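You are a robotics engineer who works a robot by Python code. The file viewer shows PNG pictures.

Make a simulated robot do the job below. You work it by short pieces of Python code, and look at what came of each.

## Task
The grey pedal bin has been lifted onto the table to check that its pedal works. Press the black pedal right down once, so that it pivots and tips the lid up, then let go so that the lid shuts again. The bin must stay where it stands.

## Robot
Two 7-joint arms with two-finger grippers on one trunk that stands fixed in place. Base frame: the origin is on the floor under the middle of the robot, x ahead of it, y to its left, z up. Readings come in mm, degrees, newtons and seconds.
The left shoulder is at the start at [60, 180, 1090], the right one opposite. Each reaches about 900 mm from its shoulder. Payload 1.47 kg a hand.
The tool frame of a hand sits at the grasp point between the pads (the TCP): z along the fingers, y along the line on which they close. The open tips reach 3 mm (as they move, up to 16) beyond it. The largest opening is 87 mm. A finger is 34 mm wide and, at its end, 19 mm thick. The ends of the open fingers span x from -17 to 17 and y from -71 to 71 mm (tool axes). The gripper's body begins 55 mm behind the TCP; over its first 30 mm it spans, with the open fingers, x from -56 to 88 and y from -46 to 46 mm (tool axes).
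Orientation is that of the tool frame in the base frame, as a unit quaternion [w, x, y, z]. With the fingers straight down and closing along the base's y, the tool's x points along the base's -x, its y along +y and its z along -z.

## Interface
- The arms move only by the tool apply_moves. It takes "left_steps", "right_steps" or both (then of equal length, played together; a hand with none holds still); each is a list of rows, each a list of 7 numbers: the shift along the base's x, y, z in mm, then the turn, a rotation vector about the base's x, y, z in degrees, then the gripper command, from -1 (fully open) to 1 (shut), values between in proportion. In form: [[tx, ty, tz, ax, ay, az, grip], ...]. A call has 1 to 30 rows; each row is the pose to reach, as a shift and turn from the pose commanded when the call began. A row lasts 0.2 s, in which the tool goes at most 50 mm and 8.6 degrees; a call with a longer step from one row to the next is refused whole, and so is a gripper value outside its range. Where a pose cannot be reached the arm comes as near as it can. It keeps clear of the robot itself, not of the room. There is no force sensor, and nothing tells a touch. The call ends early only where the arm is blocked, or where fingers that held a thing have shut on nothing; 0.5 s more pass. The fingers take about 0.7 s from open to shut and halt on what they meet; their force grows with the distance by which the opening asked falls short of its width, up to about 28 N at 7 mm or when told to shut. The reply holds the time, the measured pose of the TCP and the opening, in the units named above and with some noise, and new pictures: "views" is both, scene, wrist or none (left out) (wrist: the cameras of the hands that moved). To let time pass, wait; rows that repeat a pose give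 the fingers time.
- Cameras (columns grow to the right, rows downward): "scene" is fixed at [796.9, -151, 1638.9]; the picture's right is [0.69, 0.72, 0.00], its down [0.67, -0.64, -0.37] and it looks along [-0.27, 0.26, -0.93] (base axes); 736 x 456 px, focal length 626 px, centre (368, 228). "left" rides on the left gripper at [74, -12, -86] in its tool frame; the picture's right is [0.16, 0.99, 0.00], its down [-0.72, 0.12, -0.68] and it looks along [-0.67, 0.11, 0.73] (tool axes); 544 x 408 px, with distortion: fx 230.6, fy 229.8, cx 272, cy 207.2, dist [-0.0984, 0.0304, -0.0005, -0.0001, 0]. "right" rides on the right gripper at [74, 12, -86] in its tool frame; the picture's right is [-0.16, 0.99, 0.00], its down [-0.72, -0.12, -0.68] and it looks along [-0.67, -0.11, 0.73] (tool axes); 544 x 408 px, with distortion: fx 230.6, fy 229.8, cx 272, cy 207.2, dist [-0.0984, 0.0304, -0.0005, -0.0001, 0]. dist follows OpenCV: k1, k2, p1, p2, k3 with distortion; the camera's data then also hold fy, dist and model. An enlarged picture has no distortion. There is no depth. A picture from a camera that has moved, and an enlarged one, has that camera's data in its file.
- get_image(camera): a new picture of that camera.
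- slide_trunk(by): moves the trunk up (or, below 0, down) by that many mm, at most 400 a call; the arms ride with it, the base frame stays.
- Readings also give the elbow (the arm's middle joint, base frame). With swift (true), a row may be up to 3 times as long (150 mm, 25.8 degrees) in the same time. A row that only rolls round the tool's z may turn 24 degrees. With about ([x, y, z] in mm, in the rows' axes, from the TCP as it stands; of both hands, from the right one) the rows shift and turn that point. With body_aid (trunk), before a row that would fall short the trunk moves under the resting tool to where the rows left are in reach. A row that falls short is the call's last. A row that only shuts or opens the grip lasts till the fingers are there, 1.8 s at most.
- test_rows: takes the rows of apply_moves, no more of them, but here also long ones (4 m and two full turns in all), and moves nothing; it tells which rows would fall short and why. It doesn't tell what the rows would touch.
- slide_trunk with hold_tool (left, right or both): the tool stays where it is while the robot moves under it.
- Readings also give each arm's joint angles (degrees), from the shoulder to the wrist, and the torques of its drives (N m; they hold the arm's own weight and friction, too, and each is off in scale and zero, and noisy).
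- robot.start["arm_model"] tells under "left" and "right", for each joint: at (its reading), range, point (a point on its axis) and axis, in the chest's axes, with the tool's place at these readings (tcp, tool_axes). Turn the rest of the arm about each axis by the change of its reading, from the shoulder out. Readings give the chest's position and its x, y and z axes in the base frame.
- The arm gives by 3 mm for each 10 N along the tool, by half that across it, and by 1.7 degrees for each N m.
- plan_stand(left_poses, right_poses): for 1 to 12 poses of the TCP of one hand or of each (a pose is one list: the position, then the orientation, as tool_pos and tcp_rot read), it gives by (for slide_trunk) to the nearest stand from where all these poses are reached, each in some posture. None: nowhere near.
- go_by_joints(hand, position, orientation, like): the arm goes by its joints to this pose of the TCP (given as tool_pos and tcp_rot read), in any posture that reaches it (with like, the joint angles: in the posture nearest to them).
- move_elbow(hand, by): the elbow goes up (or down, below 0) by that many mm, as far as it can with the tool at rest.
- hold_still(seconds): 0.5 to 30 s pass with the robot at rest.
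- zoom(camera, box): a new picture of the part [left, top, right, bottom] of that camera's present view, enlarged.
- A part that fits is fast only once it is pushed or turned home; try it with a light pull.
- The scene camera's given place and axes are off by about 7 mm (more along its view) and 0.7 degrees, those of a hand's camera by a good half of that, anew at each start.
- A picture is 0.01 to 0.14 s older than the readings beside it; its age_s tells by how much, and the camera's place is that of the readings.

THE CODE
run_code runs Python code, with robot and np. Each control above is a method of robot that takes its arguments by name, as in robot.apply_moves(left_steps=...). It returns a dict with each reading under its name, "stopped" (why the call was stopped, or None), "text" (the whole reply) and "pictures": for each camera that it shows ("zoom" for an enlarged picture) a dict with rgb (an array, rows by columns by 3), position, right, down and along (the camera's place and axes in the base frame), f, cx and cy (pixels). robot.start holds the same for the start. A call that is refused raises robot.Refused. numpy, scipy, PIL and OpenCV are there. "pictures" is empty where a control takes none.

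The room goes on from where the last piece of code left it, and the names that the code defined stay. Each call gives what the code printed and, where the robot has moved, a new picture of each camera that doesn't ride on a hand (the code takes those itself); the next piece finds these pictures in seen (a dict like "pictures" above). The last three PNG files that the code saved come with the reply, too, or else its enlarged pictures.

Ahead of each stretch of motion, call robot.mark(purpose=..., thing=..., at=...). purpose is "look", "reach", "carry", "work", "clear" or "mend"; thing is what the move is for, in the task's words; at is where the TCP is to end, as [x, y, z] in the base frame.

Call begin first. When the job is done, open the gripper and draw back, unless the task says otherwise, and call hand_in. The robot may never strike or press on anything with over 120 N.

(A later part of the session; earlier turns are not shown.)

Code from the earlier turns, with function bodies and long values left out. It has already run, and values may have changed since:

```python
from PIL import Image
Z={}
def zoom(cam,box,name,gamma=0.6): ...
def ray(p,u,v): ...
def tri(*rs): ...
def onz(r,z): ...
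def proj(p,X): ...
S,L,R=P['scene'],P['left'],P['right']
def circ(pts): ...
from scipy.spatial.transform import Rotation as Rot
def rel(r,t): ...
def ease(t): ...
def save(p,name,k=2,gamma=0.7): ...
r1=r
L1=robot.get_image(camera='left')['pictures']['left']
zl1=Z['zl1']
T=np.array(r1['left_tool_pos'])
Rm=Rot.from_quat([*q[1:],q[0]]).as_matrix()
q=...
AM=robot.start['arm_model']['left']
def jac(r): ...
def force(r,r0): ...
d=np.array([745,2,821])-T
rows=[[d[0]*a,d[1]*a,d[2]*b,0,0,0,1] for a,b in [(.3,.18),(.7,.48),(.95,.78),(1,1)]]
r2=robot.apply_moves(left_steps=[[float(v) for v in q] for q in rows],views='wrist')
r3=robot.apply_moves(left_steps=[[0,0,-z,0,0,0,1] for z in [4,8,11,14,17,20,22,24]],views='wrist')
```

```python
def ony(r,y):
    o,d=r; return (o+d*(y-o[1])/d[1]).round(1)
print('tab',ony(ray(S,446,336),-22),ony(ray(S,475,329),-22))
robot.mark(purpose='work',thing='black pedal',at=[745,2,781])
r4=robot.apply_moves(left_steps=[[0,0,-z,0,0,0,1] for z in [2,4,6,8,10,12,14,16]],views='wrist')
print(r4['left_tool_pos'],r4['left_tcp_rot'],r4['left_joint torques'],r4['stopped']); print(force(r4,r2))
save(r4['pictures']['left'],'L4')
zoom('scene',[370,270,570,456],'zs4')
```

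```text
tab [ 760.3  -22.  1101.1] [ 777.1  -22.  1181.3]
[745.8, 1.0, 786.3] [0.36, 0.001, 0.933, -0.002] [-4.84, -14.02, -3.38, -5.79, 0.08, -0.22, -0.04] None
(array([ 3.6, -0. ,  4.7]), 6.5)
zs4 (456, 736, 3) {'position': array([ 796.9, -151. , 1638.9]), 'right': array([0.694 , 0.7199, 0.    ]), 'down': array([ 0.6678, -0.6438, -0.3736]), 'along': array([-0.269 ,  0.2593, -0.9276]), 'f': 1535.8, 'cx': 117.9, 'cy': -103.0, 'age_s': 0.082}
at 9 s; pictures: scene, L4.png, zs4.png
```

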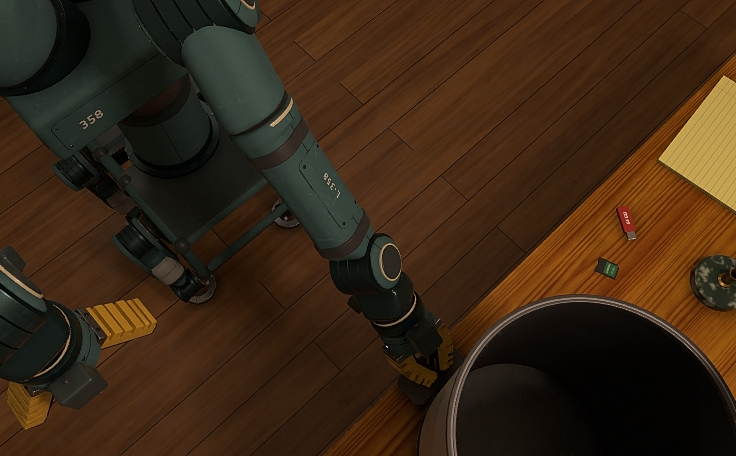

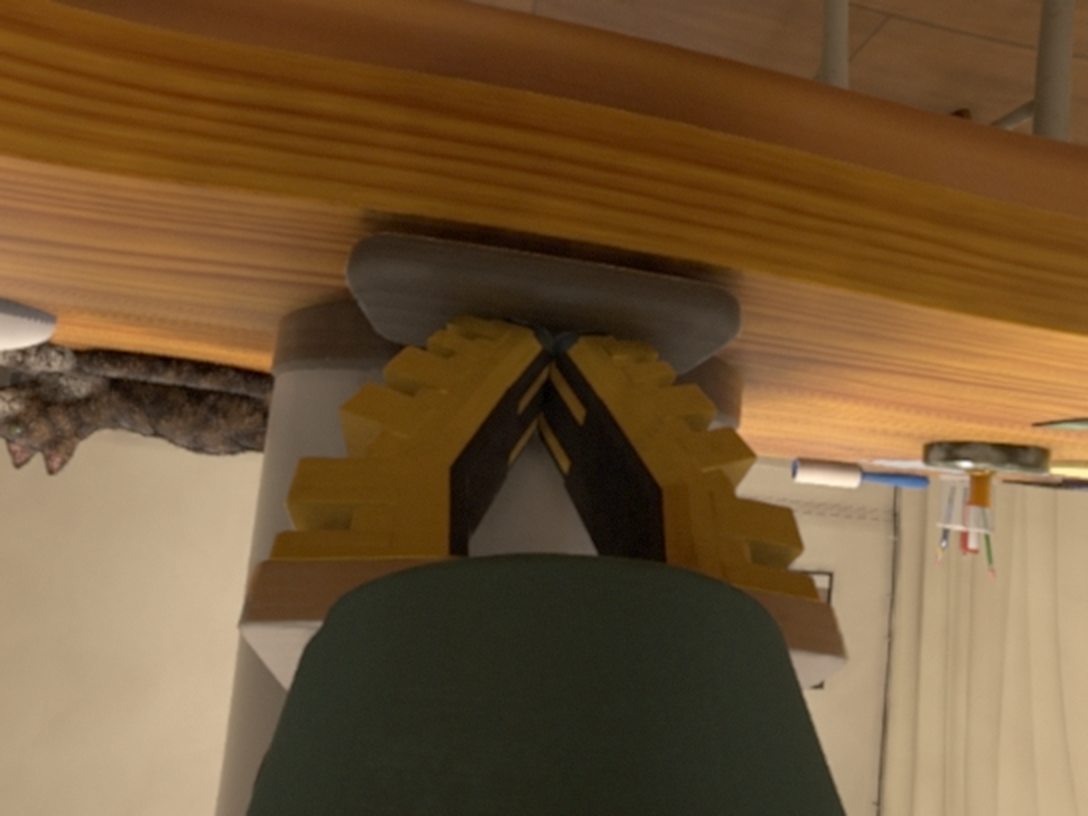

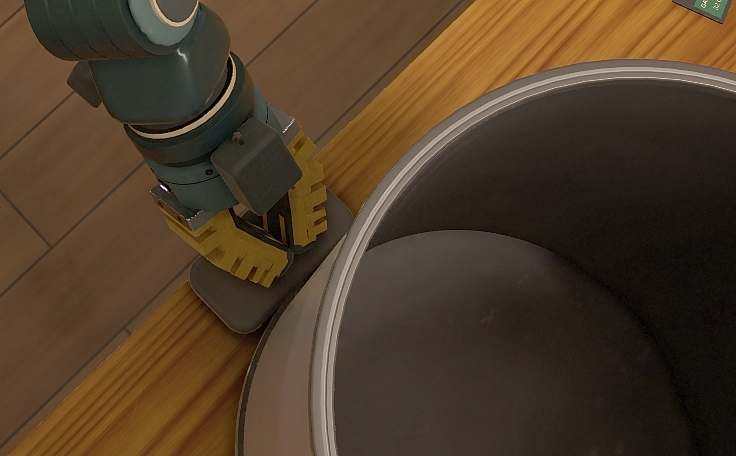

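```python
zoom('left',[160,80,390,220],'zl4')
robot.mark(purpose='work',thing='black pedal',at=[745,2,775])
r5=robot.apply_moves(left_steps=[[0,0,-z,0,0,0,1] for z in [2,4,5,6]],views='wrist')
print(r5['left_tool_pos'],r5['left_tcp_rot'],r5['left_joint torques'],r5['stopped']); print(force(r5,r2))
zoom('left',[160,80,390,220],'zl5')
zoom('scene',[370,270,570,456],'zs5')
```

```text
zl4 (410, 544, 3) {'position': array([634.5, -10.9, 800.1]), 'right': array([-0.1142,  0.9876, -0.1078]), 'down': array([0.0825, 0.1176, 0.9896]), 'along': array([ 0.99  ,  0.1042, -0.0949]), 'f': 519.0, 'cx': 264.5, 'cy': 340.9, 'age_s': 0.065}
[744.9, 1.9, 785.1] [0.36, 0.001, 0.933, -0.003] [-4.24, -11.04, -2.58, -2.17, 0.03, 0.14, -0.04] None
(array([12.1, -1.7,  5.3]), 12.1)
zl5 (410, 544, 3) {'position': array([634.4, -11.3, 796.4]), 'right': array([-0.1145,  0.9875, -0.1089]), 'down': array([0.0791, 0.1184, 0.9898]), 'along': array([ 0.9903,  0.1048, -0.0917]), 'f': 519.0, 'cx': 264.5, 'cy': 340.9, 'age_s': 0.078}
zs5 (456, 736, 3) {'position': array([ 796.9, -151. , 1638.9]), 'right': array([0.694 , 0.7199, 0.    ]), 'down': array([ 0.6678, -0.6438, -0.3736]), 'along': array([-0.269 ,  0.2593, -0.9276]), 'f': 1535.8, 'cx': 117.9, 'cy': -103.0, 'age_s': 0.096}
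at 10 s; pictures: scene, zl4.png, zl5.png, zs5.png
```

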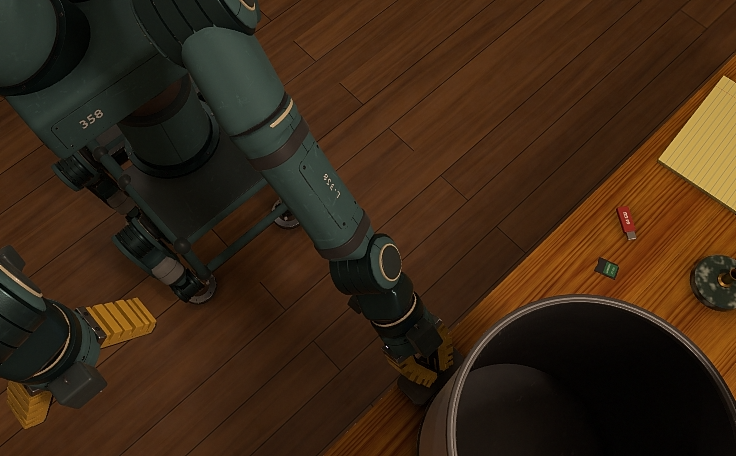

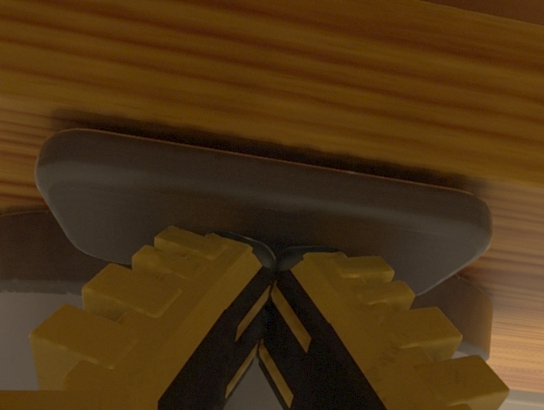

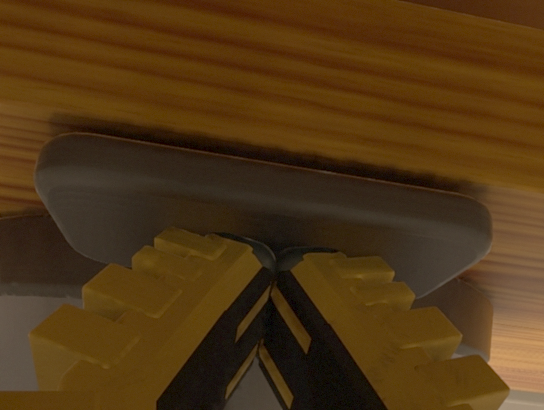

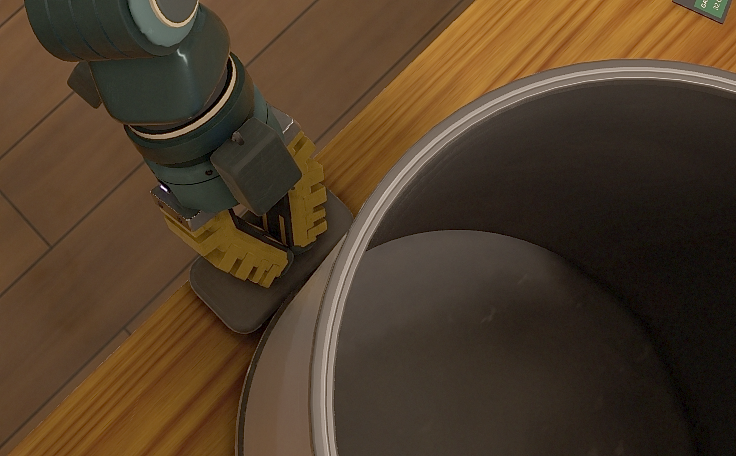

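```python
robot.mark(purpose='clear',thing='black pedal',at=[630,42,925])
rows=[[0,0,z,0,0,0,1] for z in [5,10,14,18,22,26,30,34,38,43,50]]
rows+=[[-6,0,62,0,0,0,1],[-22,5,80,0,1,0,1],[-48,14,102,0,3,0,0.4],[-76,25,123,0,6,0,-0.3],[-98,34,139,0,8,0,-1],[-111,39,147,0,9.5,0,-1],[-115,40,150,0,10,0,-1]]
r6=robot.apply_moves(left_steps=rows,views='both')
print(r6['left_tool_pos'],r6['left_width'],r6['stopped'])
save(r6['pictures']['left'],'L6')
zoom('scene',[370,270,570,456],'zs6')
a=Z['zs']['rgb'].astype(float);b=Z['zs6']['rgb'].astype(float)
print(np.abs(a-b).mean())
Image.fromarray(np.clip(np.abs(a-b)*5,0,255).astype(np.uint8)).save('diff.png')
```

```text
[631.7, 40.9, 927.2] 87.5 None
zs6 (456, 736, 3) {'position': array([ 796.9, -151. , 1638.9]), 'right': array([0.694 , 0.7199, 0.    ]), 'down': array([ 0.6678, -0.6438, -0.3736]), 'along': array([-0.269 ,  0.2593, -0.9276]), 'f': 1535.8, 'cx': 117.9, 'cy': -103.0, 'age_s': 0.067}
2.2068653858377827
at 14 s; pictures: scene, L6.png, zs6.png, diff.png
```

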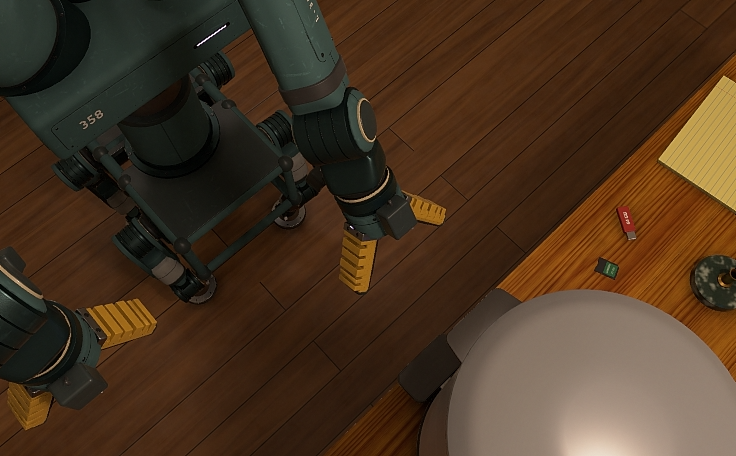

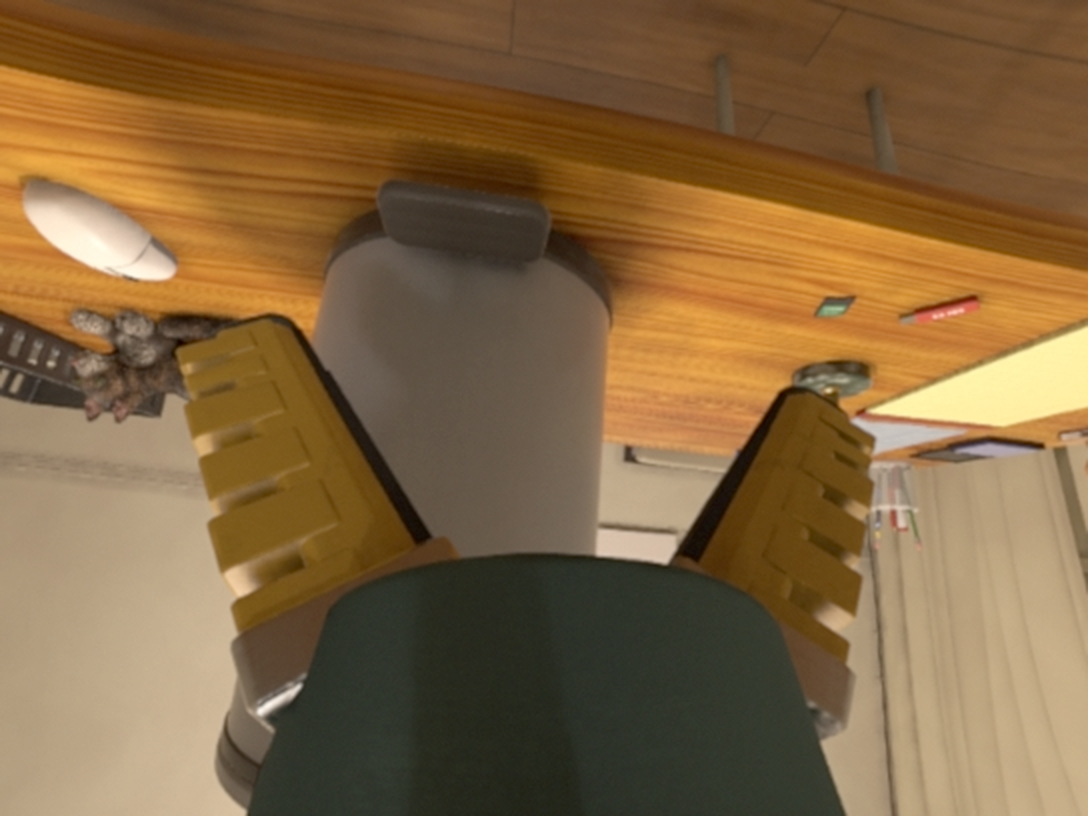

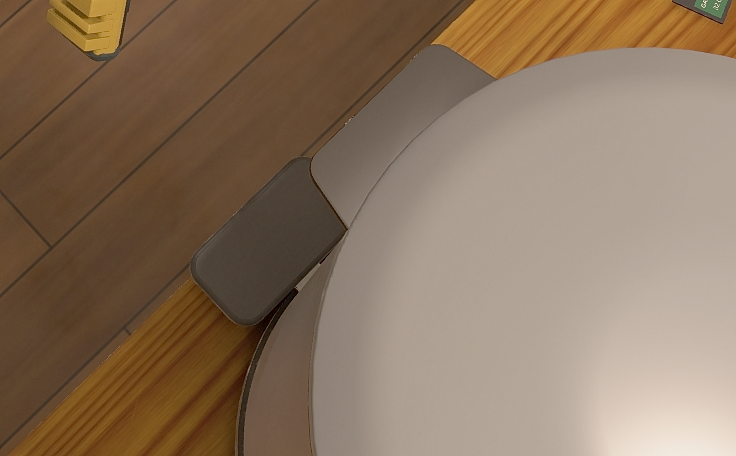

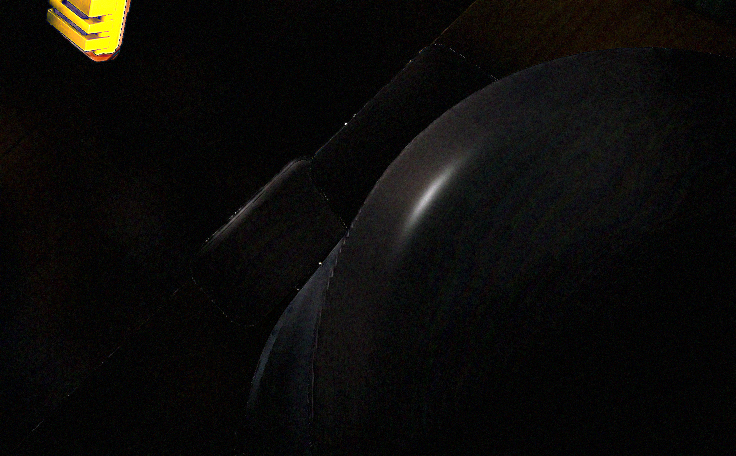

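Request:
hand_in()

```text
Handed in.
```

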